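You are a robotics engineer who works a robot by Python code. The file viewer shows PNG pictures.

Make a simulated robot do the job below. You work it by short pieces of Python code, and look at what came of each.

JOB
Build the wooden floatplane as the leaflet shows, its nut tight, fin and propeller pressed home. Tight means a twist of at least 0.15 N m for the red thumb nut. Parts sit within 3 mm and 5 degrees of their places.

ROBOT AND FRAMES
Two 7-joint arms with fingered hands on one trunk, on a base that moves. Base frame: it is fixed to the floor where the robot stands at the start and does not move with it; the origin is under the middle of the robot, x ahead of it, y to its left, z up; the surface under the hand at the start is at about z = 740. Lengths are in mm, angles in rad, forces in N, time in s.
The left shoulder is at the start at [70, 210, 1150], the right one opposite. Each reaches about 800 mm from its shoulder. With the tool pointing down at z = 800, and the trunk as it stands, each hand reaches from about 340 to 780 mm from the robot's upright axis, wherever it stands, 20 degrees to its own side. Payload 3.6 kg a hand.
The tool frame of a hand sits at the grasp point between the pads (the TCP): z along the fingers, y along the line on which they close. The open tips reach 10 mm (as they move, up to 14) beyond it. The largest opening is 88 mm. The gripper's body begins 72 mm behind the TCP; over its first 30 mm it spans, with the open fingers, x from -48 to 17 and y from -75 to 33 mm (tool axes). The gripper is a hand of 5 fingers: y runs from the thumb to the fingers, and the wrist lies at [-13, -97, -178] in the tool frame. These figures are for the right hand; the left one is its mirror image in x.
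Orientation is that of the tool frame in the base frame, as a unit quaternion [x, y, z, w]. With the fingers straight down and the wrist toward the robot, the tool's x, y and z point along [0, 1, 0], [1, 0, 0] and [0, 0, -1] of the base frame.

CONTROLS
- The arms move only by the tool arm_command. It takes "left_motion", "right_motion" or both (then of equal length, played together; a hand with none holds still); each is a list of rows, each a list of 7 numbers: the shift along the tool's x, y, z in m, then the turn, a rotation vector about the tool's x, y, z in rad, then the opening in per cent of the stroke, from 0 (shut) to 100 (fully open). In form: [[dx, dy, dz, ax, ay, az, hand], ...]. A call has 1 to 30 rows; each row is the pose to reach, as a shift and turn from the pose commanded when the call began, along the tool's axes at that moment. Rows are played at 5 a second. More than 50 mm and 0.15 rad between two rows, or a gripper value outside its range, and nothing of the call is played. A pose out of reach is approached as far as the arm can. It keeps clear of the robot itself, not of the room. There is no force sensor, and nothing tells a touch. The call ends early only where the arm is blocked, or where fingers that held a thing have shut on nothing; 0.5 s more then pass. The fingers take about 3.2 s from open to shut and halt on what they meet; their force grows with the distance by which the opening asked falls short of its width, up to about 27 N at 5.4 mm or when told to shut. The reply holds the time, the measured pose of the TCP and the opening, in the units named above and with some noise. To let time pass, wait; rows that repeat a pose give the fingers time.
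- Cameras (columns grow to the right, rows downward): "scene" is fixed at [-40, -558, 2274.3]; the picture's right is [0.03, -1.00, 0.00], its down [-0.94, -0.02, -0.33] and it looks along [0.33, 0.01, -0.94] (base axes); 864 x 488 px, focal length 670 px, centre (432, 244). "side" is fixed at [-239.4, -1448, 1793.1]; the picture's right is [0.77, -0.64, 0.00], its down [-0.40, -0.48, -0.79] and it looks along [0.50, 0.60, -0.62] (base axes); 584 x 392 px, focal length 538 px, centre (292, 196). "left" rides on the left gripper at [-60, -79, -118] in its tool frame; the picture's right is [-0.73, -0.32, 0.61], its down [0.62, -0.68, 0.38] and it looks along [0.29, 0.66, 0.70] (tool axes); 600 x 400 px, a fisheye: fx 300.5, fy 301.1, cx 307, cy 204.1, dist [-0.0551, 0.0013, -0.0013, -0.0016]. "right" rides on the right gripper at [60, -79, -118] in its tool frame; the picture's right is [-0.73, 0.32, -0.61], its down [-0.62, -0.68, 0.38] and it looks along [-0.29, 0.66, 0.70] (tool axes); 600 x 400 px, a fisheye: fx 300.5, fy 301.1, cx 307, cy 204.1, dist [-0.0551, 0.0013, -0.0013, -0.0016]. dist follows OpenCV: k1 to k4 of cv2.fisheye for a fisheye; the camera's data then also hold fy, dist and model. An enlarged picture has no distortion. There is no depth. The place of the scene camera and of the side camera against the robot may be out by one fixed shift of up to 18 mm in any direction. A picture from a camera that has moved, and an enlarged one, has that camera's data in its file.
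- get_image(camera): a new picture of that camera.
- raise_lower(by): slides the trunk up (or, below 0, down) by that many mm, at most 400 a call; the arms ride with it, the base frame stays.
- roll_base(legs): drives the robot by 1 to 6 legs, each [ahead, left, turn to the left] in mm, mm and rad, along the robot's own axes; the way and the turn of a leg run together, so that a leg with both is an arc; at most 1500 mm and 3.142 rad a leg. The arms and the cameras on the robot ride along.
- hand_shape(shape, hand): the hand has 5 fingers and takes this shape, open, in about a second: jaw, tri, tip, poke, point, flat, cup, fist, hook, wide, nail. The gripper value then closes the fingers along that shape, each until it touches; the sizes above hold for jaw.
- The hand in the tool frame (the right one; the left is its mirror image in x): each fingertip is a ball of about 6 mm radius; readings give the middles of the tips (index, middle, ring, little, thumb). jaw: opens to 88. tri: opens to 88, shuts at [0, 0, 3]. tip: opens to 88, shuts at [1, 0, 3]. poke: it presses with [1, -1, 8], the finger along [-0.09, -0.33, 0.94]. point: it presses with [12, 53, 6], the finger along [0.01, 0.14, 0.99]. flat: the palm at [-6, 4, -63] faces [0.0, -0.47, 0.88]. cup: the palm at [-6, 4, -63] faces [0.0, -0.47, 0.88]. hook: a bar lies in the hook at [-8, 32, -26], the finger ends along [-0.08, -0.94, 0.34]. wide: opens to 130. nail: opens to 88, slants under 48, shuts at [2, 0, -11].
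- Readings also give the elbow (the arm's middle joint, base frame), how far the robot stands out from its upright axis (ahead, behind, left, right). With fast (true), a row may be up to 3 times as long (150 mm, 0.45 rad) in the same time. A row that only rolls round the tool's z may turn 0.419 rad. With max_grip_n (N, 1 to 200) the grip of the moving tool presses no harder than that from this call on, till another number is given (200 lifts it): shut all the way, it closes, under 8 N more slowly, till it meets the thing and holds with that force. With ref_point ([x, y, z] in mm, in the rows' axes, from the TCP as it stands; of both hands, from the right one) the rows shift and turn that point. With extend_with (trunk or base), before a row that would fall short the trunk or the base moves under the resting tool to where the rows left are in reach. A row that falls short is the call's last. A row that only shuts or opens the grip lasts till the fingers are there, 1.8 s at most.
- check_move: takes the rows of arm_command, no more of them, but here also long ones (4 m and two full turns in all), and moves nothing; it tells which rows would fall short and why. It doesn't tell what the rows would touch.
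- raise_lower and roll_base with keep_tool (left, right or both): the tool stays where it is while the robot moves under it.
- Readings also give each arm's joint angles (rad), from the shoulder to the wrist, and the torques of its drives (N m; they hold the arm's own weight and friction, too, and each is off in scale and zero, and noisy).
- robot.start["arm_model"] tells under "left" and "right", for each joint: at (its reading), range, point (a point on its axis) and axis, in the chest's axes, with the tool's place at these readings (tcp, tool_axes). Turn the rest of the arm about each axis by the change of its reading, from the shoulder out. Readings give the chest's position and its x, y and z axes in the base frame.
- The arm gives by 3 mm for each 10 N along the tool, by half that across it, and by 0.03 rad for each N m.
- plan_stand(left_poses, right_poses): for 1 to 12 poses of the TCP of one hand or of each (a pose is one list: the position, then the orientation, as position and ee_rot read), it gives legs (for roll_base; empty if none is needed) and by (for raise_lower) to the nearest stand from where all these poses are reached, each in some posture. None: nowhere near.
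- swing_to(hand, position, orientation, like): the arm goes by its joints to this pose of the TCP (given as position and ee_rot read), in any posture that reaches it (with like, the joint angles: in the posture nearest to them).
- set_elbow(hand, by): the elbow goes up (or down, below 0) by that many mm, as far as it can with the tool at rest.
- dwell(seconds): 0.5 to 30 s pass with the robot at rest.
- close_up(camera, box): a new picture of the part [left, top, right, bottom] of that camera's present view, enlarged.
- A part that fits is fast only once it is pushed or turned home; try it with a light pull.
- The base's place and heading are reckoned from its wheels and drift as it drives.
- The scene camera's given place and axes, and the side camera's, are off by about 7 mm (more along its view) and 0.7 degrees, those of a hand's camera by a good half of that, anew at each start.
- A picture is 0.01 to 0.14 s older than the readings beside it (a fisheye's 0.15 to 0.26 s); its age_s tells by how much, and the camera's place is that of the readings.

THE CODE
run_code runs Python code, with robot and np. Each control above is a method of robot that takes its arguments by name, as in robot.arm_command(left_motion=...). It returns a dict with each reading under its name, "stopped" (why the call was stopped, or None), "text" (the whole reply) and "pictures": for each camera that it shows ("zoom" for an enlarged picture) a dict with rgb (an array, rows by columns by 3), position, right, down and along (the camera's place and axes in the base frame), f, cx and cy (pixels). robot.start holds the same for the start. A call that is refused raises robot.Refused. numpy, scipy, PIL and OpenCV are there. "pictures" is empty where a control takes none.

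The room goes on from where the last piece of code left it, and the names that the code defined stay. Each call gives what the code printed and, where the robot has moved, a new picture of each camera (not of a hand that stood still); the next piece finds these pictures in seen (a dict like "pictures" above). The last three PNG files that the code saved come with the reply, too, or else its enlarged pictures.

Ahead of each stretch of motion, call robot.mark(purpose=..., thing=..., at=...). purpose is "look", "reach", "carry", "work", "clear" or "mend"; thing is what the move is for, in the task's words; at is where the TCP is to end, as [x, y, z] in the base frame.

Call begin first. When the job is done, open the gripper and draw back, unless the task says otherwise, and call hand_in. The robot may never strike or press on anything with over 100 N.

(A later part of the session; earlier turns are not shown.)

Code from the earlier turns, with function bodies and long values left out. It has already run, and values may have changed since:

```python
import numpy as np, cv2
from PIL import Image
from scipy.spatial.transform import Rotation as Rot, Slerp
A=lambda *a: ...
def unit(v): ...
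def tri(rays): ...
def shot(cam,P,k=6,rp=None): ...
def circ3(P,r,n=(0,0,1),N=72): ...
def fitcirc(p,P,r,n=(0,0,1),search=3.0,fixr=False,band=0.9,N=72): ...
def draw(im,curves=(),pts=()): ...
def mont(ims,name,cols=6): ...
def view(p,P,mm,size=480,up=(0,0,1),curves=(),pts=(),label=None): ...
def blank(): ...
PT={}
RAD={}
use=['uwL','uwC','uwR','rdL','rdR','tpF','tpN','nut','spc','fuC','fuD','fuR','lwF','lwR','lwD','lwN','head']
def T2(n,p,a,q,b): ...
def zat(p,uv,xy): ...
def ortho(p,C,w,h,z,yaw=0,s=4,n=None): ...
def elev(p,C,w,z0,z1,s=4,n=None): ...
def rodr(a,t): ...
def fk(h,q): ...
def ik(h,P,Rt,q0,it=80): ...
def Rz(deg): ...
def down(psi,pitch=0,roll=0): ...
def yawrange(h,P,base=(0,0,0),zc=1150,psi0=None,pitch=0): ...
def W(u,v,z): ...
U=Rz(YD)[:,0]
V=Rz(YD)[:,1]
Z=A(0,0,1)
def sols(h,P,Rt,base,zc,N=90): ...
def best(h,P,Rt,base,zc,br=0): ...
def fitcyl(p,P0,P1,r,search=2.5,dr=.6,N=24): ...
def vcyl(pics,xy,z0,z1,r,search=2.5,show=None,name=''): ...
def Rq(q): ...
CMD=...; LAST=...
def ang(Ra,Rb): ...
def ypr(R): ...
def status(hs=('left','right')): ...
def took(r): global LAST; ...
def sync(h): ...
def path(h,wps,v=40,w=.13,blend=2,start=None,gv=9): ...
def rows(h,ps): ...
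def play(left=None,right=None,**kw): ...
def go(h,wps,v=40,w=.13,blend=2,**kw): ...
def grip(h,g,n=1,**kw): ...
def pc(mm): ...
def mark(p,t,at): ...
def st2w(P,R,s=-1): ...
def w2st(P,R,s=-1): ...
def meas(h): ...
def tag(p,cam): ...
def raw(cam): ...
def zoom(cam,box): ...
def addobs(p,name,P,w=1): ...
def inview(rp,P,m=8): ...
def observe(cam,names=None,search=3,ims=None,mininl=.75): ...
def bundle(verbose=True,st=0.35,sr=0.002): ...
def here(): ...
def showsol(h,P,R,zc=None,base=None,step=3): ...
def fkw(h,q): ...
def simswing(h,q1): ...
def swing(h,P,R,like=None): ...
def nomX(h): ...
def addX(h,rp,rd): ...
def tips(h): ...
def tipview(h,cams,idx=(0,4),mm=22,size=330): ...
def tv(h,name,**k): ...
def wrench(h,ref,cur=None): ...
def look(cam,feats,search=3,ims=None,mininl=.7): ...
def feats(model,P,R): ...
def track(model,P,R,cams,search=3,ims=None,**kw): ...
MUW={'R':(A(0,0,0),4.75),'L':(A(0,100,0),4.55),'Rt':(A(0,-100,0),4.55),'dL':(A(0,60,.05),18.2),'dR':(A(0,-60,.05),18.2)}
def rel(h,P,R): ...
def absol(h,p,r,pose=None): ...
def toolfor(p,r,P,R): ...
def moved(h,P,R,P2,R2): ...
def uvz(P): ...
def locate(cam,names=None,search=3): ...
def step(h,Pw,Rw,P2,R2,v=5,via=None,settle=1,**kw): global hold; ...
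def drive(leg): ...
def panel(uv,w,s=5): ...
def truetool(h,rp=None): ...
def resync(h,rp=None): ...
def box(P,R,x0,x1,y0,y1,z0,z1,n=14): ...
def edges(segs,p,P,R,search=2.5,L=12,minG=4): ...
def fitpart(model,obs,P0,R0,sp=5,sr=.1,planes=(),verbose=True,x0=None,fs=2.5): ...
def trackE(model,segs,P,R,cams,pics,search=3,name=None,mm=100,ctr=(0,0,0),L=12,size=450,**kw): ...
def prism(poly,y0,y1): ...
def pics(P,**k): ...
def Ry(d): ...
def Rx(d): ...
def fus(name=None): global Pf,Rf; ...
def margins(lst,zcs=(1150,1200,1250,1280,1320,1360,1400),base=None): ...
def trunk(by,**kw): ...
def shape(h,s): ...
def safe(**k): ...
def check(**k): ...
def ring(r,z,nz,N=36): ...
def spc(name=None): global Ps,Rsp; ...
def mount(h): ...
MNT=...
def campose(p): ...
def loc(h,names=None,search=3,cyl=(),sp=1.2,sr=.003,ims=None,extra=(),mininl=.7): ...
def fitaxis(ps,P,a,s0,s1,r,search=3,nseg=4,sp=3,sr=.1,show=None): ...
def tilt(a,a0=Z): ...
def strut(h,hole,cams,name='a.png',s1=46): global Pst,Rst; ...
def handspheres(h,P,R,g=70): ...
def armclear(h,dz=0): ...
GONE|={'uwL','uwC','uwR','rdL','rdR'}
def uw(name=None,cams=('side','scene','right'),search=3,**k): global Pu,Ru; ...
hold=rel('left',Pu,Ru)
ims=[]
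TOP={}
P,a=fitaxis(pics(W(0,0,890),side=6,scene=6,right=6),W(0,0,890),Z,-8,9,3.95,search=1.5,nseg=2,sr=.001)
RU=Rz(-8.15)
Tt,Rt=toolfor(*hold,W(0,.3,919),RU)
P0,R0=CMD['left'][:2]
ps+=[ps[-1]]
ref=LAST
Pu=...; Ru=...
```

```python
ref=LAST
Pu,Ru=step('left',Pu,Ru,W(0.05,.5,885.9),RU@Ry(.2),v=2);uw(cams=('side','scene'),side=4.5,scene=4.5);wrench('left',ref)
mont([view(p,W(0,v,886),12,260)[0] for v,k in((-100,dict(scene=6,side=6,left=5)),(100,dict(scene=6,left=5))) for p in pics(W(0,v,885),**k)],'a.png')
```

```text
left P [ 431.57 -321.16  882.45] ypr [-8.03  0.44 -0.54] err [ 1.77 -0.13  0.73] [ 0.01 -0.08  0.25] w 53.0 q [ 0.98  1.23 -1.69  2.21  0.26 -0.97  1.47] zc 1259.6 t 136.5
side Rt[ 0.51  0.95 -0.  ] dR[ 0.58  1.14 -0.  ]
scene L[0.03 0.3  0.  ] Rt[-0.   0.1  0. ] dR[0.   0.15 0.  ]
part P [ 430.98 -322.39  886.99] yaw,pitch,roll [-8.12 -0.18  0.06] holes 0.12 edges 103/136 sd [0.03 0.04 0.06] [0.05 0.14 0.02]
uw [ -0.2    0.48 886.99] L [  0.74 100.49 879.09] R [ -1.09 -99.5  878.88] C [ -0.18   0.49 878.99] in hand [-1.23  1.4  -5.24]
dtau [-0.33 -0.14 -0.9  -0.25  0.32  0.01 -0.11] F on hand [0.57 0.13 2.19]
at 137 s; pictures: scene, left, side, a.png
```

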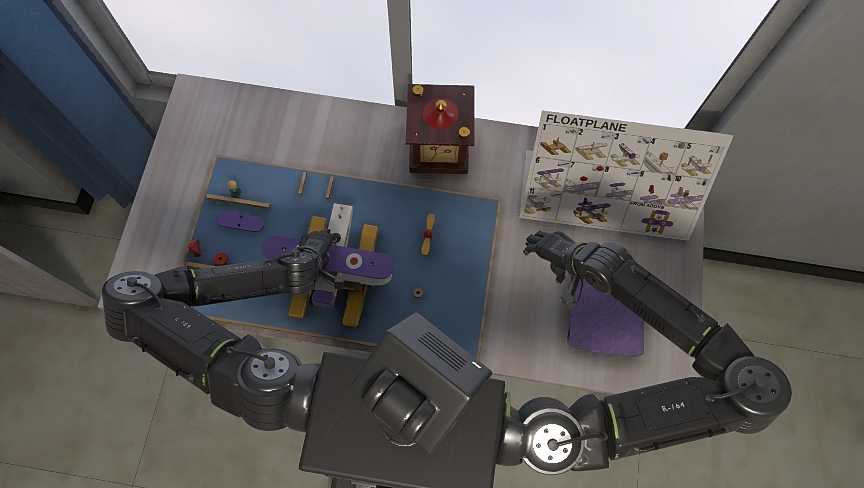

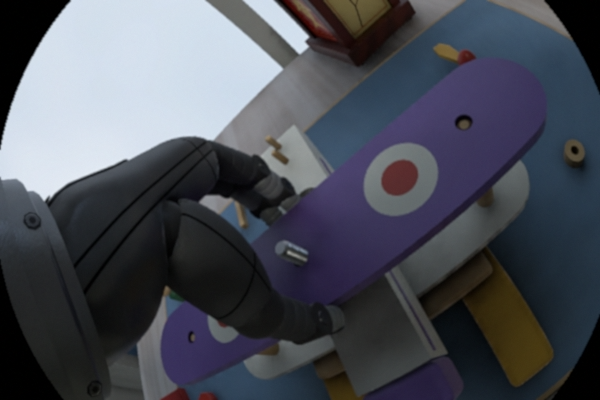

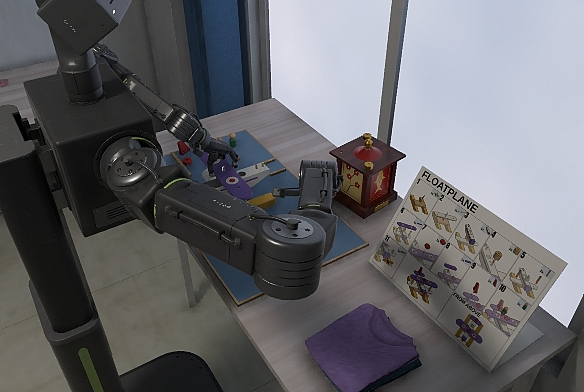

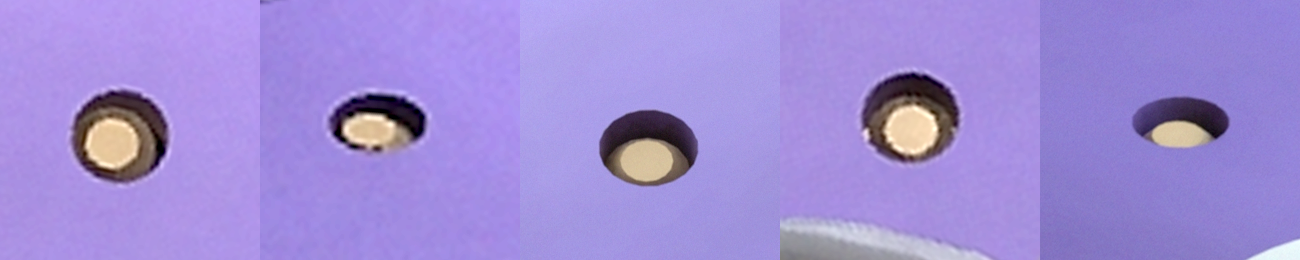

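```python
P0,R0=CMD['left'][:2]
mark('clear','upper wing',P0+A(0,0,50));grip('left',pc(72))
Gn=A(*PT['nut'][:2],764);Rg=down(74);look('side',{'nut':(PT['nut'],4.3,Z)})
mark('reach','red thumb nut',Gn)
ps=path('left',[(P0+A(0,0,45),None,None,16),(W(0,150,930),down(30),pc(55),35),(Gn+A(0,0,110)+10*V,Rg,pc(46),30),(Gn+A(0,0,30),Rg,pc(46),22)]);ps+=[ps[-1]]
check(left=ps+path('left',[(Gn,None,None)],start=ps[-1]))
margins([('nut74','left',Gn,Rg),('nutHi','left',Gn+A(0,0,150),down(55))]+[('rod%d'%p,'left',W(0,0,905),down(p)) for p in(60,40,20,0,-150,-170,-190,-210,-230)]);blank()
```

```text
left P [ 432.07 -321.27  882.05] ypr [-7.87  0.37 -0.62] err [ 2.27 -0.23  0.33] [-0.06  0.01  0.41] w 72.9 q [ 0.98  1.23 -1.69  2.21  0.26 -0.97  1.46] zc 1259.5 t 138.1
side nut[ 0.05 -0.13  0.  ]
check 24 every row is in reach
nut74       0.22  0.30  0.41  0.46  0.53  0.61  0.49
nutHi       0.20  0.19  0.27  0.34  0.41  0.47  0.54
rod60       0.02  0.02  0.02  0.03  0.04  0.06  0.10
rod40       0.03  0.03  0.03  0.04  0.06  0.09  0.15
rod20       0.07  0.09  0.10  0.12  0.16  0.20  0.30
rod0        0.06  0.12  0.22  0.29  0.37  0.42  0.46
rod-150     0.10  0.17  0.23  0.25  0.28  0.30  0.31
rod-170     0.03  0.08  0.14  0.16  0.19  0.21  0.21
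rod-190    -0.03  0.04  0.08  0.09  0.12  0.14  0.17
rod-210    -0.03  0.01  0.06  0.07  0.09  0.12  0.11
rod-230    -0.04  0.01  0.03  0.06  0.06  0.05  0.02
at 138 s; pictures: scene, left, side, z.png
```

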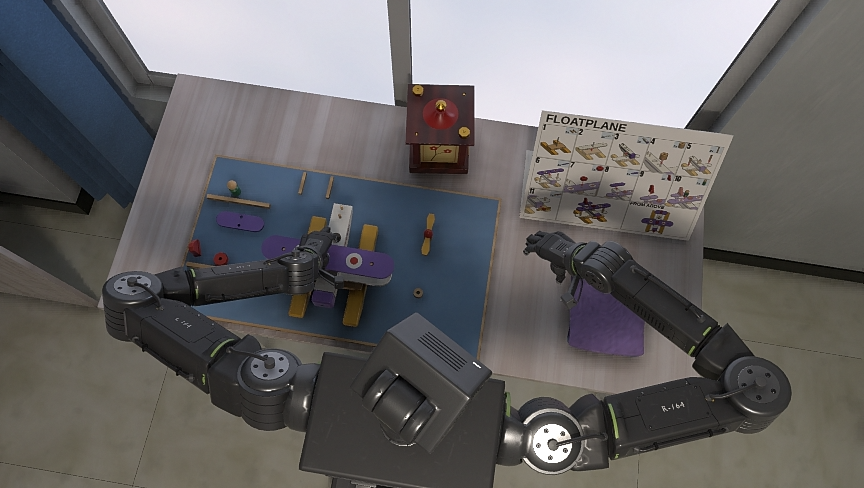

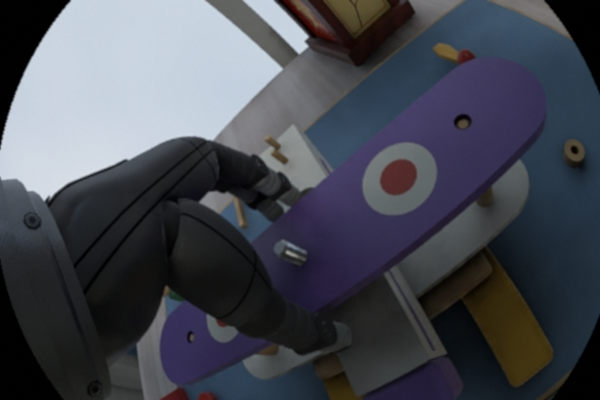

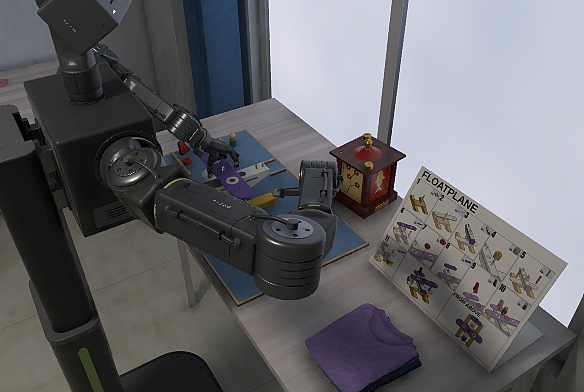

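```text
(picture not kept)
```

```python
mark('clear','upper wing',P0+A(0,0,100));trunk(100)
mark('reach','red thumb nut',Gn)
ps=path('left',[(W(-5,215,945),down(55),pc(50),38),(Gn+A(0,0,110)+6*V,Rg,pc(46),32),(Gn+A(0,0,28),Rg,pc(46),22)]);ps+=[ps[-1]]
safe(left=ps)
uw(cams=('side','scene'),side=4.5,scene=4.5)
for k,m in(('uL','L'),('uR','Rt'),('udL','dL'),('udR','dR')): PT[k]=Pu+Ru@MUW[m][0];RAD[k]=MUW[m][1];use.append(k)
loc('right',sp=2,sr=.005);loc('left',search=4,sp=2,sr=.005);blank()
```

```text
left P [ 431.16 -322.26  980.55] ypr [-7.87  0.37 -0.62] err [ 1.36 -1.23 -1.17] [-0.06  0.01  0.41] w 72.9 q [ 1.    1.23 -1.72  2.21  0.25 -0.97  1.48] zc 1358.8 t 140.0
right P [ 378.46 -775.31 1130.95] ypr [44.91  0.17  0.19] err [-0.23  0.09  1.19] [ 0.11  0.17 -0.02] w 72.7 q [ 1.93  1.31 -2.16  2.24  1.48 -0.67  0.01] zc 1358.8 t 140.0
check 19 every row is in reach
left P [458.15 -47.84 790.75] ypr [73.85 -0.37  0.18] err [ 0.83 -0.49 -1.25] [-0.31  0.28 -0.15] w 48.0 q [ 0.71  0.94 -1.66  1.07  0.58 -0.91  2.28] zc 1358.6 t 144.0
side 
scene L[0.49 0.18 0.  ] Rt[0.58 0.17 0.  ] dL[0.56 0.17 0.  ] dR[0.57 0.15 0.  ]
part P [ 432.29 -321.88  884.7 ] yaw,pitch,roll [-7.98 -0.39  0.4 ] holes 0.07 edges 85/105 sd [0.05 0.04 0.13] [0.08 0.22 0.03]
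uw [  1.02   1.17 884.7 ] L [  1.74 101.22 877.4 ] R [  0.42 -98.77 876.01] C [  1.08   1.22 876.7 ] in hand [ -51.61 -270.79  -92.7 ]
right loc [ 1.25  0.05 -4.98] [0.31 0.12 0.03] res 0.99 tpF head aC hoF hoN uL uR udL udR
left loc [ 0.44 -1.26  0.21] [-0.18  0.25 -0.  ] res 0.05 tpF tpN nut head
at 144 s; pictures: scene, right, left, side, z.png
```

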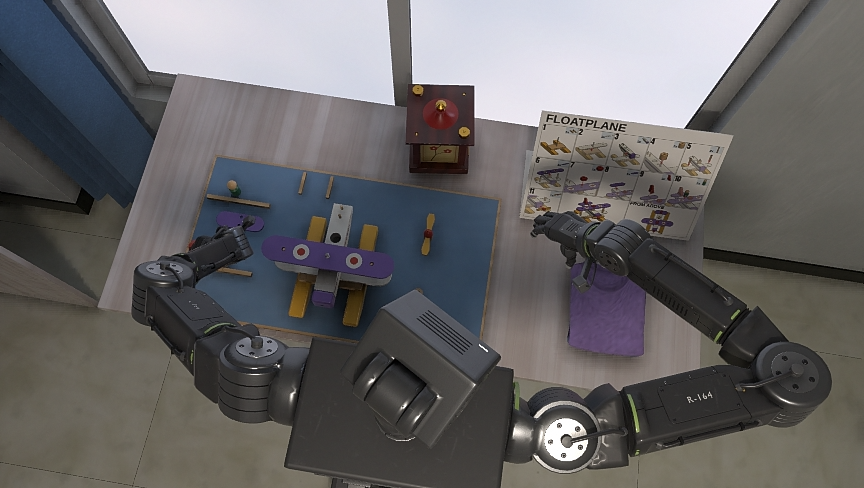

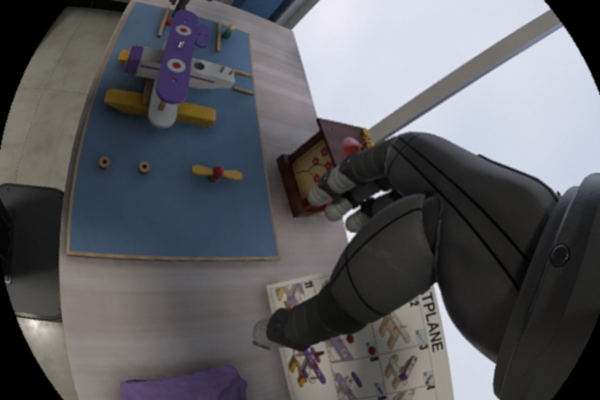

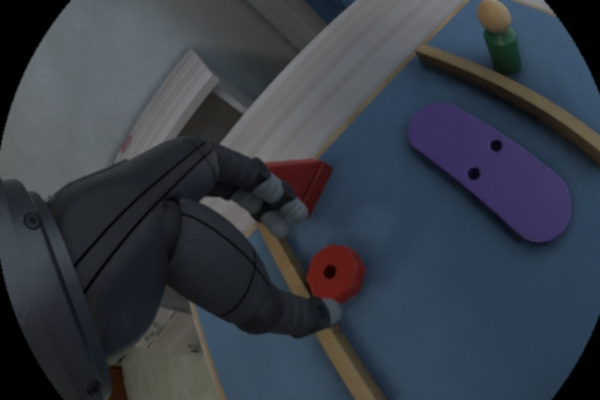

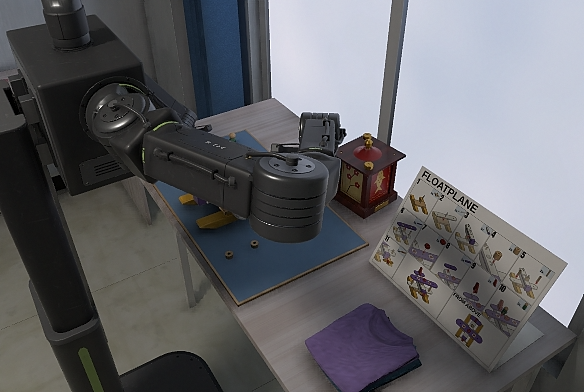

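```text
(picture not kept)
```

```python
def wing(cams=('scene',)):
    global Pu,Ru
    Pu[2]=887.0;Ru=Rz(Rot.from_matrix(Ru).as_euler('ZYX',degrees=True)[0])
    Pu,Ru=track(MUW,Pu,Ru,cams,sp=A(5,5,.02),sr=A(.0002,.0002,.1));print(uvz(Pu))
    for k,m in(('uL','L'),('uR','Rt'),('udL','dL'),('udR','dR')): PT[k]=Pu+Ru@MUW[m][0]
wing();loc('right',sp=4,sr=.008)
ref=LAST
ps=path('left',[(Gn+A(0,0,19),Rg,None,6),(Gn,Rg,pc(42),8)]);ps+=[(Gn,Rg,0)]
play(left=ps,max_grip_n=8);wrench('left',ref);print(LAST['left_fingertips']);GONE.add('nut')
loc('left');MNU={'H':(A(0,0,0),4.25)}
Pn,Rn=track(MNU,PT['nut'],np.eye(3),['left'],sp=A(3,3,.1),sr=.001);hold=rel('left',Pn,Rn);print(hold[0])
Image.fromarray(np.hstack([ortho(shot('left',Pn,3.5),Pn,50,50,Pn[2],0,8),view(shot('left',Pn-A(0,0,8),3.5),Pn-A(0,0,8),28,400)[0]])).save('a.png')
```

```text
scene L[-0.54 -0.38  0.  ] Rt[-1.01 -0.35  0.  ] dL[-0.59 -0.37  0.  ] dR[-0.87 -0.33  0.  ]
part P [ 431.54 -322.23  887.  ] yaw,pitch,roll [-8.12  0.    0.  ] holes 0.02 edges 0/0 sd [0.04 0.04 0.02] [0.01 0.01 0.03]
[  0.32   0.71 887.  ]
right loc [-1.23  0.42  5.5 ] [-0.38 -0.09  0.02] res 0.22 tpF head aC hoF hoN uL uR udL udR
left P [455.85 -46.53 761.55] ypr [74.43  0.24 -0.08] err [-1.47  0.82 -2.45] [ 0.21 -0.15  0.43] w 26.1 q [ 0.66  0.84 -1.65  0.9   0.58 -0.84  2.28] zc 1358.6 t 147.0
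dtau [ 0.53  0.33 -0.13  0.27  0.18  0.06 -0.1 ] F on hand [ 0.82  0.96 -1.33]
[[-7.6, 18.4, 3.3], [7.3, 18.6, 3.5], [21.5, -6.2, -49.7], [29.9, -7.3, -54.6], [-0.1, -19.9, 2.3]]
left loc [ 0.15 -0.19 -0.23] [-0.01 -0.04  0.09] res 0.1 tpF tpN
left H[0.43 3.37 0.  ]
part P [457.75 -43.99 768.55] yaw,pitch,roll [0. 0. 0.] holes 0.0 edges 0/0 sd [0.09 0.14 0.1 ] [0.06 0.06 0.06]
[ 0.7   3.49 -4.78]
at 147 s; pictures: scene, left, side, a.png
```

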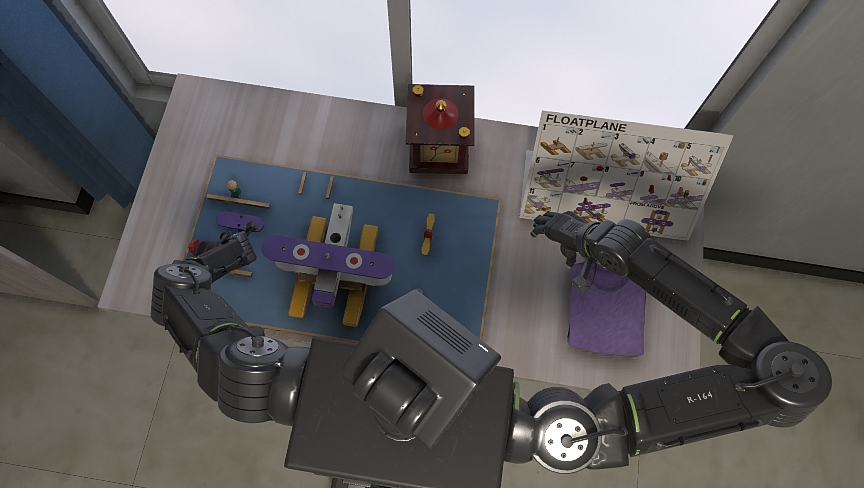

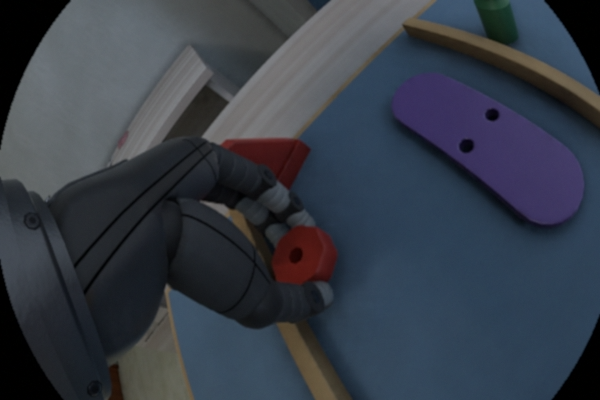

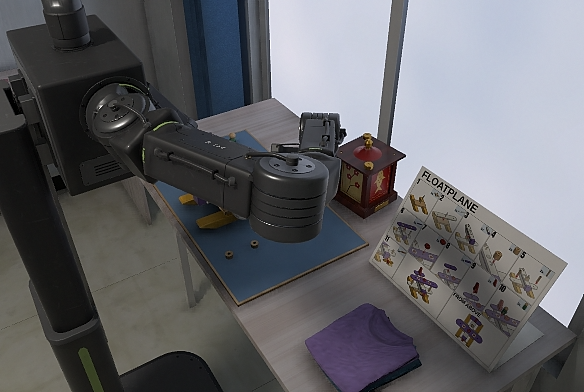

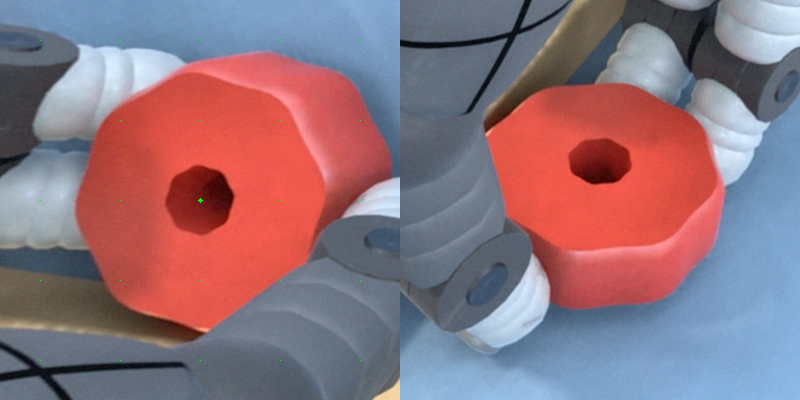

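```python
Tt,Rt=toolfor(*hold,W(0,0,926),Rz(-114));mark('carry','red thumb nut',Tt-A(0,0,10))
P0,R0=CMD['left'][:2]
ps=path('left',[(P0+A(0,0,20),None,None,10),(P0+A(0,0,150),down(55),None,32),(W(0,170,945),down(15),None,35),(Tt+A(0,0,14)+12*V,Rt,None,32),(Tt,Rt,None,8)],w=.14);ps+=[ps[-1]]
safe(left=ps);print(LAST['left_fingertips'])
Pn,Rn=absol('left',*hold);loc('left',search=4);ims=[]
Pn,Rn=track(MNU,Pn,Rn,['left','right','scene'],search=4,sp=5,sr=.001);print(uvz(Pn),rel('left',Pn,Rn)[0])
def nutcurve(P,R,z=0,ph=0,N=96):
    t=np.arange(N)*2*np.pi/N;r=15.7+.55*np.cos(8*(t-ph));return P+np.stack([r*np.cos(t),r*np.sin(t),np.full(N,z)],1)@R.T
ph=np.radians(6.5)
mont([view(p,Pn-A(0,0,12),28,420,curves=[nutcurve(Pn,Rn,0,ph),nutcurve(Pn,Rn,-16,ph),circ3(W(0,0,902.2),3,N=16),circ3(W(0,0,887),4,N=16)])[0] for p in pics(Pn-A(0,0,12),left=3.5,right=6,scene=6)],'a.png')
```

```text
check 24 every row is in reach
left P [ 428.26 -321.86  919.95] ypr [-39.85   0.04   0.36] err [ 0.28 -0.66 -1.27] [ 0.29 -0.28  0.05] w 26.0 q [ 1.02  1.19 -1.86  1.94  0.35 -0.41  0.94] zc 1359.2 t 152.1
[[-7.6, 18.4, 3.3], [7.3, 18.6, 3.5], [20.9, -4.4, -54.2], [31.7, -4.3, -58.9], [-1.2, -20.1, 2.1]]
left loc [-1.63  1.99  0.07] [ 0.24 -0.27 -0.  ] res 0.18 hoF hoN uR udL udR
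left H[-1.99  1.96  0.  ]
right H[-2.78  4.06  0.  ]
scene H[-2.68  1.37  0.  ]
part P [ 427.81 -320.91  927.41] yaw,pitch,roll [-114.    0.    0.] holes 0.86 edges 0/0 sd [0.09 0.08 0.1 ] [0.06 0.06 0.06]
[ -3.55   1.54 927.41] [-0.34  2.21 -6.12]
at 152 s; pictures: scene, left, side, a.png
```

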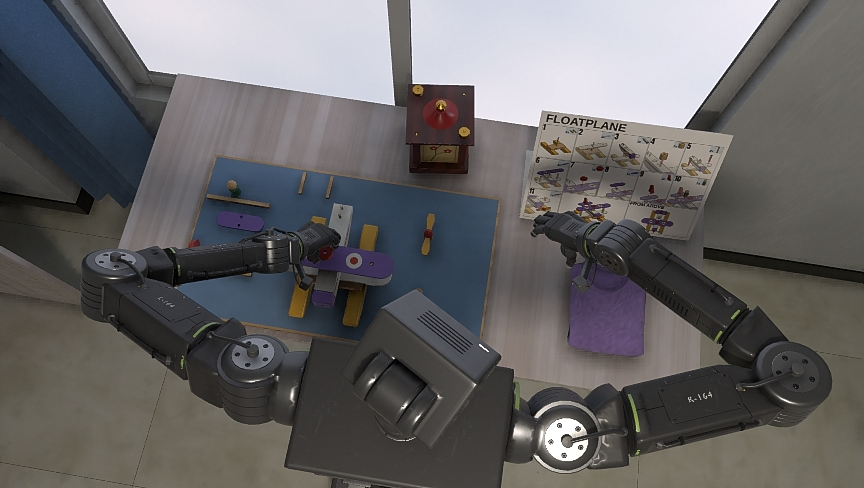

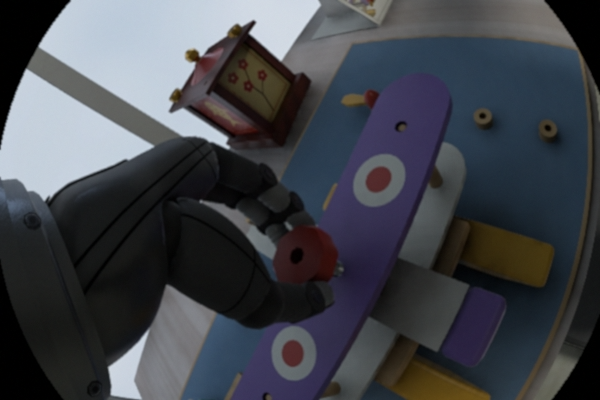

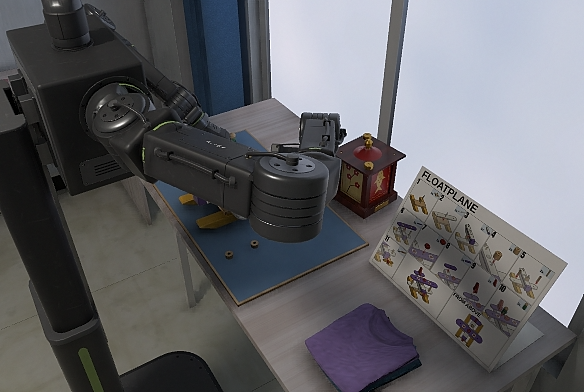

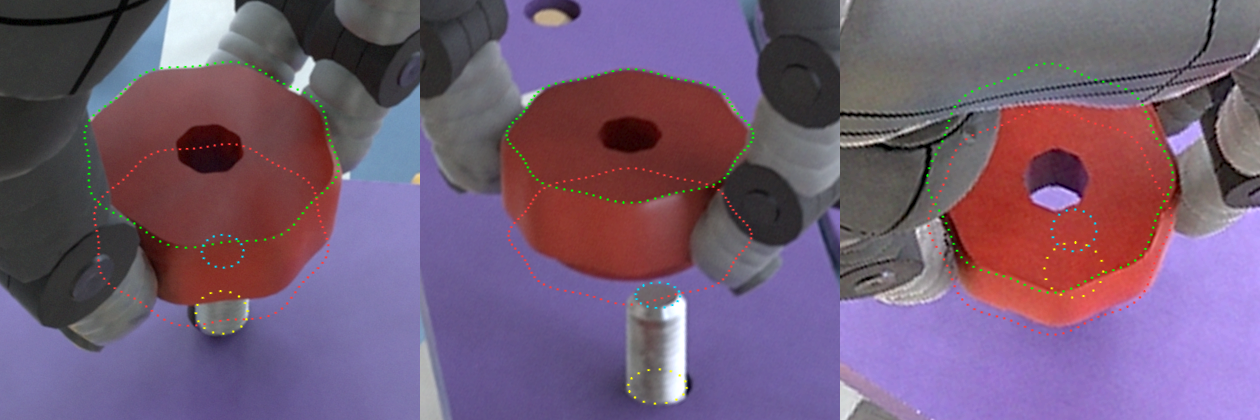

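```python
cv=nutcurve(np.zeros(3),np.eye(3),0,ph,64);SNU=[(cv[i],cv[(i+1)%64],[]) for i in range(64)]
def nut(name=None,cams=('right','scene'),**k):
    global Pn,Rn
    Pn,Rn=trackE(MNU,SNU,Pn,Rn,cams,pics(Pn,right=6,scene=6),search=1.5,name=None,sr=A(.03,.03,.1),**k);print('top',uvz(Pn),'bottom',uvz(Pn-15*Rn[:,2]),'in hand',rel('left',Pn,Rn)[0])
    if name: mont([view(p,Pn-A(0,0,10),26,330,curves=[nutcurve(Pn,Rn,0,ph),circ3(W(0,0,902.2),3,N=16),circ3(W(0,0,887),4,N=16)])[0] for p in pics(Pn-A(0,0,12),left=3.5,right=6,scene=6)],name)
nut()
Pn,Rn=step('left',Pn,Rn,W(0,0,920),tilt(Z,Rn[:,2])@Rn,v=3.5)
loc('left');nut('a.png')
```

```text
right H[-0.08 -0.01  0.  ]
scene H[ 0.13 -0.88  0.  ]
part P [ 427.66 -321.79  927.94] yaw,pitch,roll [-110.88   -0.22   -1.28] holes 0.15 edges 60/115 sd [0.05 0.07 0.07] [0.17 0.24 0.58]
top [ -3.58   0.64 927.94] bottom [ -3.92   0.66 912.94] in hand [-1.12  2.66 -6.64]
left P [ 432.26 -322.87  911.65] ypr [-40.01   0.91   0.59] err [ 2.29 -2.52 -1.67] [-0.08  0.45 -0.1 ] w 26.0 q [ 0.97  1.18 -1.82  1.91  0.28 -0.39  0.98] zc 1359.2 t 153.4
left loc [-0.09 -0.4  -0.27] [-0.2   0.25 -0.01] res 0.16 hoF hoN uR udL udR
right H[-0.25 -1.17  0.  ]
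scene H[-0.03  0.25  0.  ]
part P [ 431.59 -322.44  918.78] yaw,pitch,roll [-114.36   -0.06    0.06] holes 0.14 edges 68/110 sd [0.04 0.06 0.06] [0.16 0.23 0.51]
top [  0.4    0.52 918.78] bottom [  0.41   0.5  903.78] in hand [-0.14  2.51 -5.68]
at 153 s; pictures: scene, left, side, a.png
```

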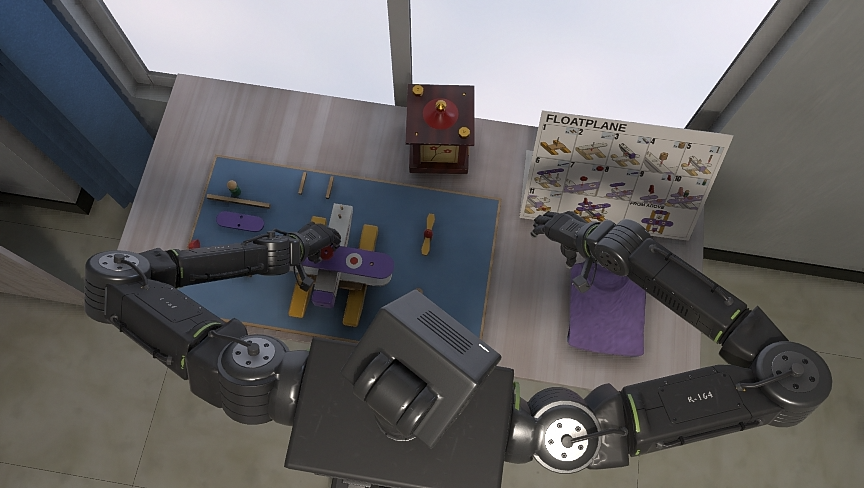

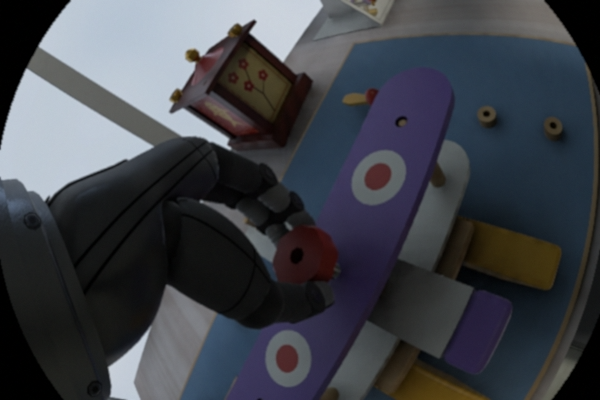

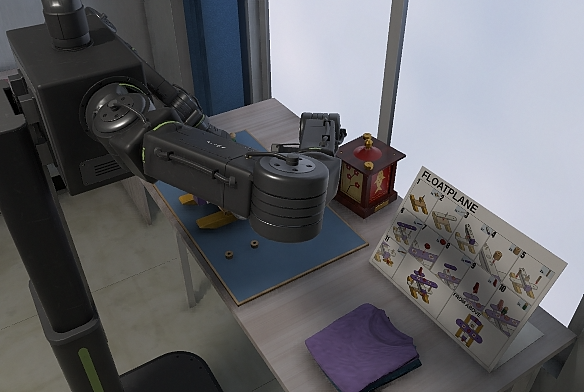

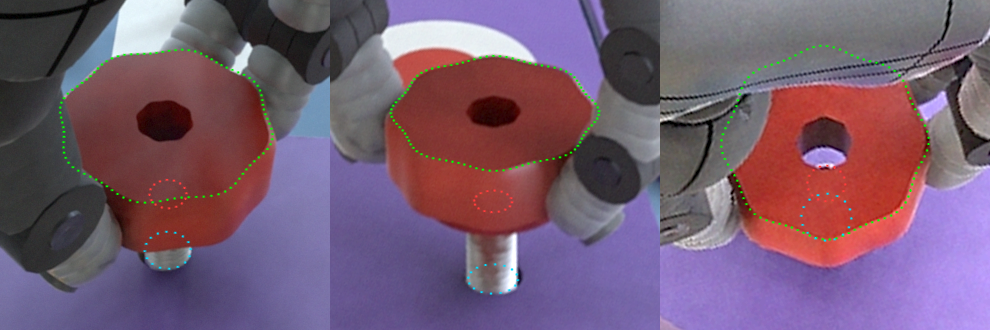

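```python
ref=LAST
Pn,Rn=step('left',Pn,Rn,W(0,0,913.5),Rn,v=2,via=(0,0,4.5));nut();wrench('left',ref)
if Pn[2]<914.2:
    Pn,Rn=step('left',Pn,Rn,A(*Pn[:2],910),Rn,v=2);nut();wrench('left',ref)
nut('a.png')
```

```text
left P [ 433.06 -322.27  907.35] ypr [-40.01   0.91   0.59] err [ 3.65 -1.07 -0.43] [ 0.12  0.2  -0.09] w 26.2 q [ 0.95  1.17 -1.81  1.9   0.27 -0.39  0.99] zc 1359.2 t 154.7
right H[ 0.12  0.21 -0.  ]
scene H[ 0.12  0.11 -0.  ]
part P [ 431.35 -322.61  913.4 ] yaw,pitch,roll [-113.34   -0.53   -0.16] holes 0.16 edges 76/113 sd [0.04 0.07 0.06] [0.16 0.23 0.53]
top [  0.19   0.32 913.4 ] bottom [  0.11   0.19 898.4 ] in hand [ 0.22  2.5  -5.58]
dtau [ 0.14 -0.4   0.21 -0.43 -0.01  0.05 -0.04] F on hand [-1.59  0.98  1.89]
left P [ 430.26 -321.86  902.55] ypr [-40.01   0.91   0.59] err [ 0.85 -0.66 -1.82] [ 0.12  0.2  -0.09] w 26.2 q [ 0.94  1.16 -1.8   1.89  0.25 -0.39  1.  ] zc 1359.2 t 155.9
right H[-0.9   0.05  0.01]
scene H[-1.22 -0.52  0.01]
part P [ 430.22 -322.96  910.28] yaw,pitch,roll [-113.62   -0.07    0.89] holes 0.2 edges 79/110 sd [0.04 0.06 0.05] [0.15 0.23 0.49]
top [ -0.88  -0.18 910.28] bottom [ -0.67  -0.26 895.29] in hand [-0.77  1.86 -5.89]
dtau [ 0.1  -0.35 -0.01 -0.49 -0.03  0.08 -0.01] F on hand [-1.54  1.08  2.26]
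right H[ 0.17 -0.06  0.  ]
scene H[-0.12 -0.23  0.  ]
part P [ 430.37 -323.12  910.3 ] yaw,pitch,roll [-113.83   -0.      0.46] holes 0.26 edges 79/112 sd [0.04 0.06 0.05] [0.16 0.22 0.48]
top [ -0.71  -0.31 910.3 ] bottom [ -0.6   -0.35 895.3 ] in hand [-0.79  2.08 -5.9 ]
at 156 s; pictures: scene, left, side, a.png
```

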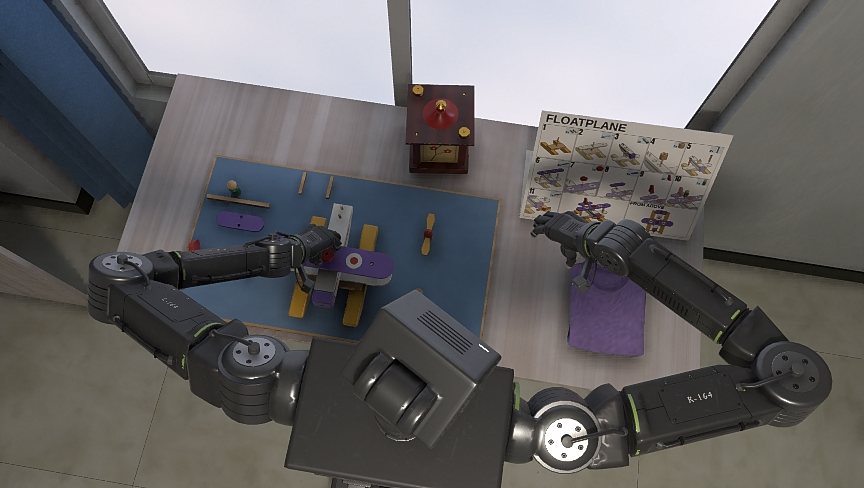

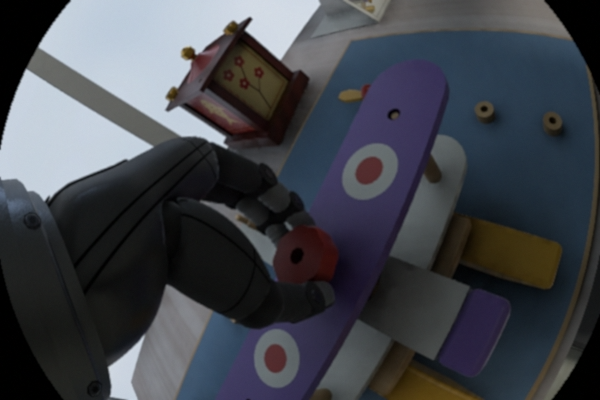

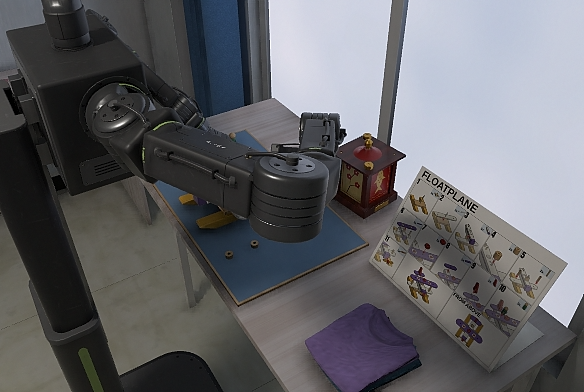

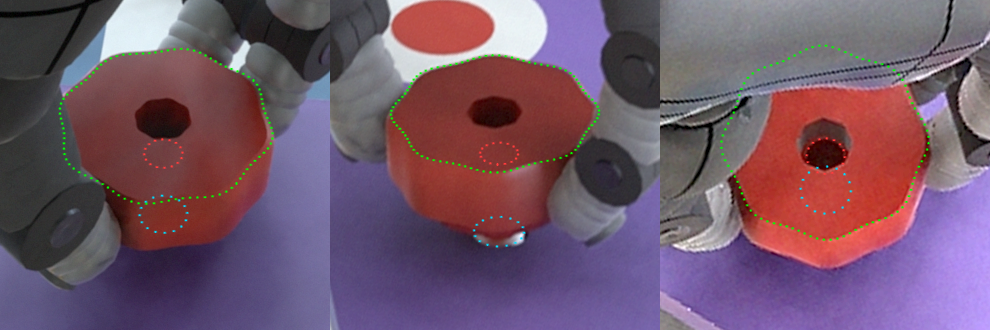

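```python
ref=LAST
Pn,Rn=step('left',Pn,Rn,W(0,0,906),Rn,v=2);nut('a.png');wrench('left',ref)
```

```text
left P [ 431.36 -322.86  901.55] ypr [-40.01   1.11   0.75] err [ 1.2  -1.88  1.48] [ 0.12 -0.06 -0.09] w 24.5 q [ 0.93  1.15 -1.8   1.88  0.24 -0.38  1.  ] zc 1359.8 t 157.2
right H[ 0.37  1.15 -0.  ]
scene H[0.1  0.17 0.  ]
part P [ 431.2  -322.73  906.63] yaw,pitch,roll [-114.94   -1.41    0.19] holes 0.2 edges 69/105 sd [0.04 0.06 0.06] [0.15 0.24 0.54]
top [  0.06   0.18 906.63] bottom [ -0.    -0.19 891.64] in hand [-0.6   2.05 -6.53]
dtau [-0.6   0.07 -0.31 -0.81  0.19 -0.27 -0.01] F on hand [-0.58 -0.39  2.46]
at 157 s; pictures: scene, left, side, a.png
```

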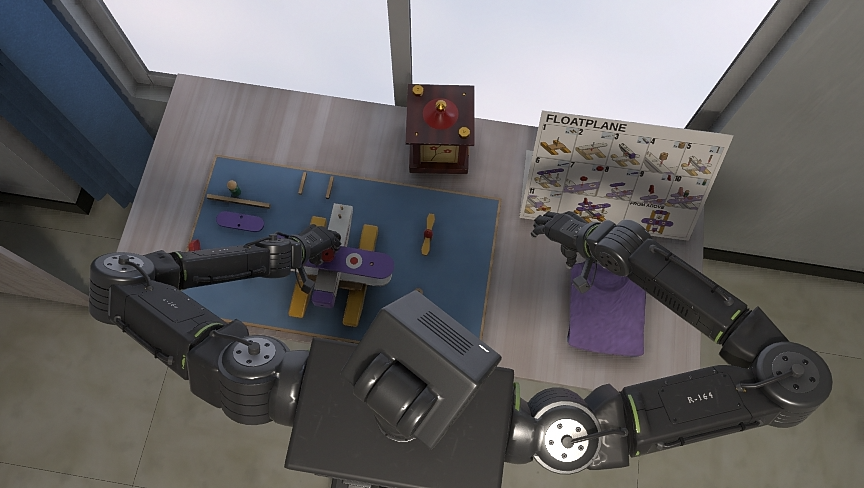

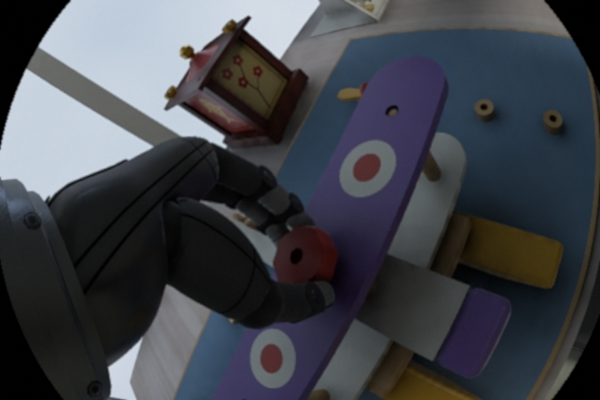

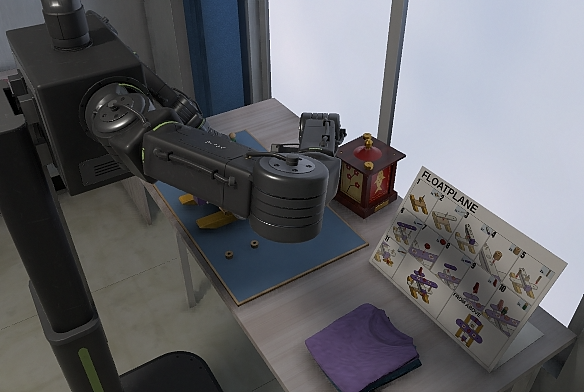

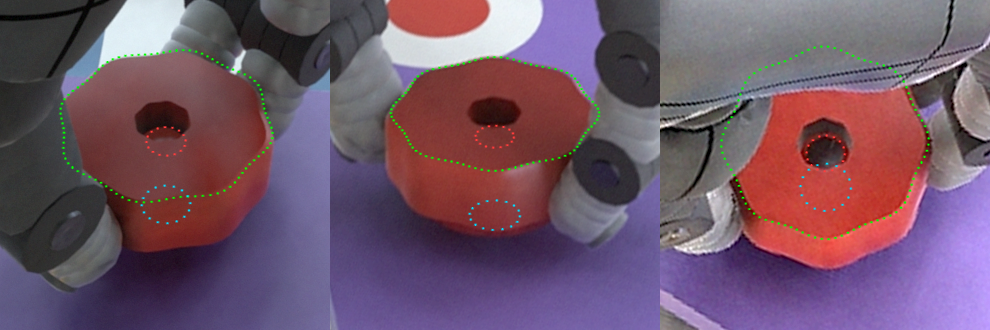

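```python
dl=A(0.1,1.7,0);CMD['left'][0]=CMD['left'][0]+CMD['left'][1]@dl;MNT['left']=(MNT['left'][0]-dl,MNT['left'][1])
def turn(h,deg,dz=0,w=.14,C=None,start=None,g=None,blend=1.5):
    P,R,g0=start or CMD[h];C=P if C is None else C;n=int(np.ceil(abs(np.radians(deg))/w+blend));out=[]
    for i in range(1,n+1):
        s=np.clip(np.linspace(i-blend,i,9)/(n-blend),0,1).mean();Q=Rz(deg*s);out.append((C+Q@(P-C)+A(0,0,dz*s),Q@R,g0 if g is None else g))
    return out
for d in(-150,-170,-200,-230,60,80,100): print(d,end=' ');check(left=turn('left',d,w=.2))
```

```text
-150 check 15 every row is in reach
-170 check 17 every row is in reach
-200 check 19 left hand would fall short: row 17, 18, 19 (row 17: joint 6, 7 at its end (1 is at the shoulder); short by 2.0 mm and 0.908 rad; another posture of the arm reaches the last pose; with extend_with the robot looks for a place from which the rows are in reach)
-230 check 22 left hand would fall short: row 17, 18, 19, 20, 21, 22 (row 17: joint 6, 7 at its end (1 is at the shoulder); short by 1.0 mm and 0.977 rad; another posture of the arm reaches the last pose; with extend_with the robot looks for a place from which the rows are in reach)
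60 check 7 every row is in reach
80 check 9 every row is in reach
100 check 11 every row is in reach
at 157 s; pictures: scene, side
```

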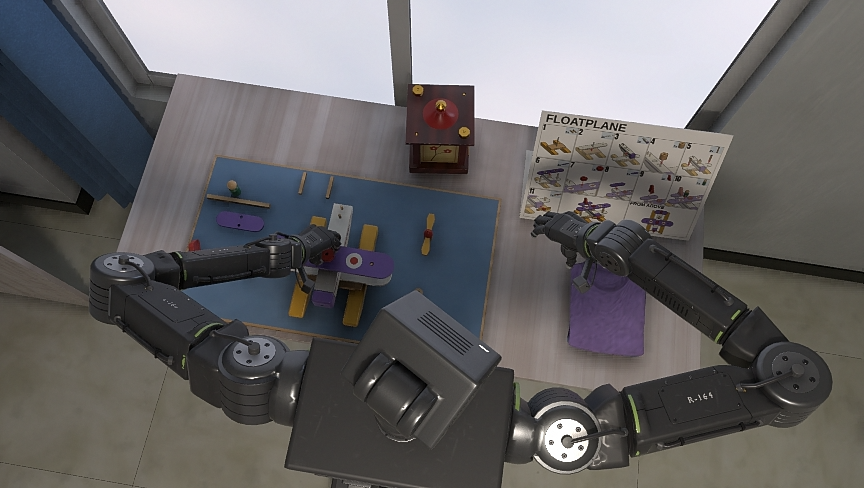

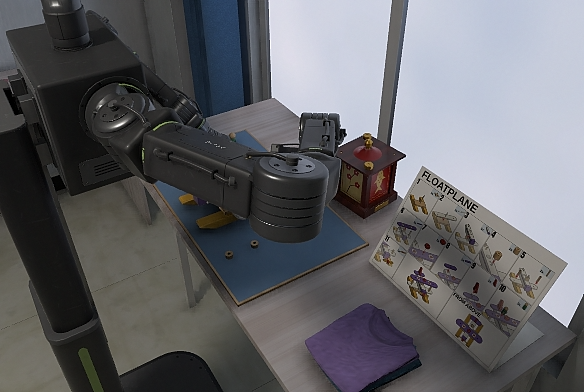

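```python
def wr6(h,ref,cur=None):
    cur=cur or LAST;q=A(cur[h+'_joint angles']);p,R,Ps,As=fk(h,q);print('tau',A(cur[h+'_joint torques']),'axes z',As[:,2])
mark('work','red thumb nut',CMD['left'][0]);wr6('left',ref)
ps=turn('left',-155,dz=-1.3,C=W(0,0,0));play(left=ps+[ps[-1]]);wr6('left',ref);print(LAST['left_fingertips'])
wing();loc('left',search=4);Rn=Rz(-114-155);Pn=W(0,0,906);nut('a.png');look('left',feats(MNU,Pn,Rn))
```

```text
tau [ 7.6   6.1   5.61  1.96 -0.32  0.07 -0.09] axes z [ 0.    0.8   0.25 -0.66  0.61 -0.53  0.78]
left P [ 431.36 -324.46  899.45] ypr [165.29   1.15   0.56] err [ 0.23 -0.57  0.65] [ 0.07 -0.    0.21] w 24.4 q [ 1.38  0.49 -2.32  1.22 -1.05  1.32  0.4 ] zc 1359.0 t 161.8
tau [14.09  2.48  4.19 -0.88 -0.61 -0.13 -0.22] axes z [ 0.    0.98  0.17 -0.66  0.74 -0.25  0.79]
[[-6.6, 18.2, 3.8], [7.3, 18.6, 3.5], [20.9, -4.4, -54.2], [31.7, -4.3, -58.9], [0.3, -20.4, 1.9]]
scene L[0.01 0.03 0.  ] Rt[ 0.01 -0.02  0.  ] dL[0.06 0.03 0.  ] dR[0.03 0.01 0.  ]
part P [ 431.56 -322.22  887.  ] yaw,pitch,roll [-8.12  0.    0.  ] holes 0.03 edges 0/0 sd [0.04 0.04 0.02] [0.01 0.01 0.03]
[  0.35   0.73 887.  ]
left loc [0.39 1.02 0.95] [ 0.04 -0.02  2.17] res 0.11 aC uL uR udL
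right 
scene 
part P [ 430.97 -322.27  906.25] yaw,pitch,roll [99.23  1.32  1.15] holes None edges 50/81 sd [0.06 0.13 0.12] [0.3  0.25 0.66]
top [ -0.24   0.61 906.25] bottom [ -0.42   0.19 891.25] in hand [-0.4   0.8  -6.49]
left H[ 0.05 -0.6   0.01]
at 162 s; pictures: scene, left, side, a.png
```

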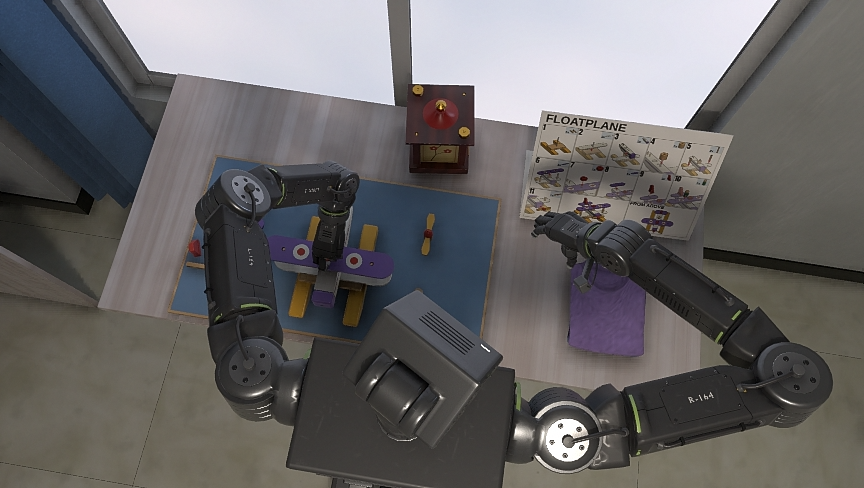

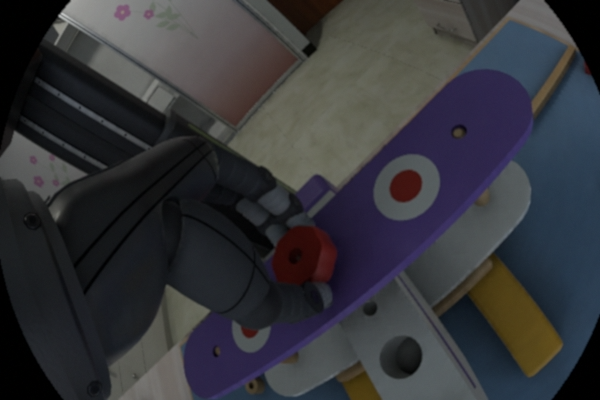

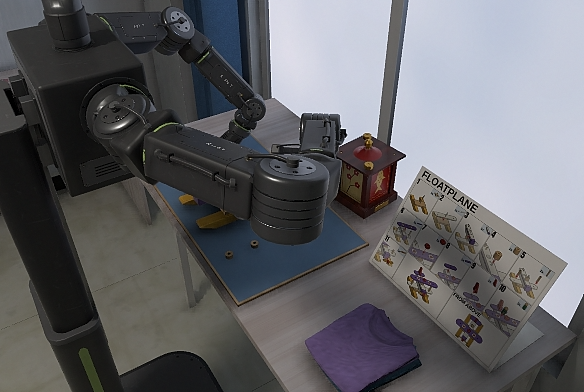

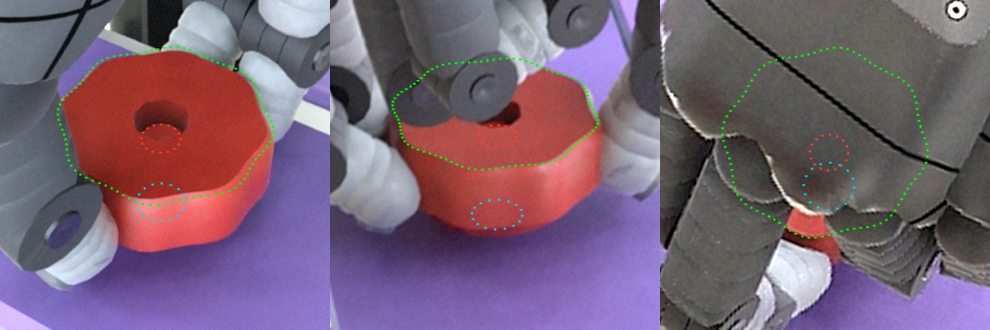

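```python
CMD['left'][0]=CMD['left'][0]-A(.39,1.02,.95);CMD['left'][1]=Rot.from_rotvec(-np.radians([.04,-.02,2.17])).as_matrix()@CMD['left'][1]
def windback(deg,ztop,w=.3):
    P,R,_=CMD['left'];psi=ypr(R)[0];g=pc(46);P1=W(0,0,ztop-4.5)+NOFF
    ps=[(P,R,g),(P1,down(psi+6),g)];ps+=turn('left',deg-6,w=w,start=ps[-1]);return ps+[ps[-1]]*2
NOFF=A(0,0,0)
safe(left=windback(225,906.1))
loc('left',search=4);Pn=W(0,0,906);Rn=Rz(-114-155);nut('a.png');look('left',feats(MNU,Pn,Rn));print(ypr(CMD['left'][1]),uvz(CMD['left'][0]))
```

```text
check 19 left hand would fall short: row 14, 15 (row 14: joint 3, 5 at its end (1 is at the shoulder); short by 2.0 mm and 0.401 rad; another posture of the arm reaches the last pose; with extend_with the robot looks for a place from which the rows are in reach)
Traceback (most recent call last):
  File "code90", line 7, in <module>
    safe(left=windback(225,906.1))
    ~~~~^^^^^^^^^^^^^^^^^^^^^^^^^^
  File "code55", line 11, in safe
    if 'fall short' in r['text']: raise RuntimeError('would fall short')
                                  ^^^^^^^^^^^^^^^^^^^^^^^^^^^^^^^^^^^^^^
RuntimeError: would fall short
at 162 s; pictures: scene, side
```

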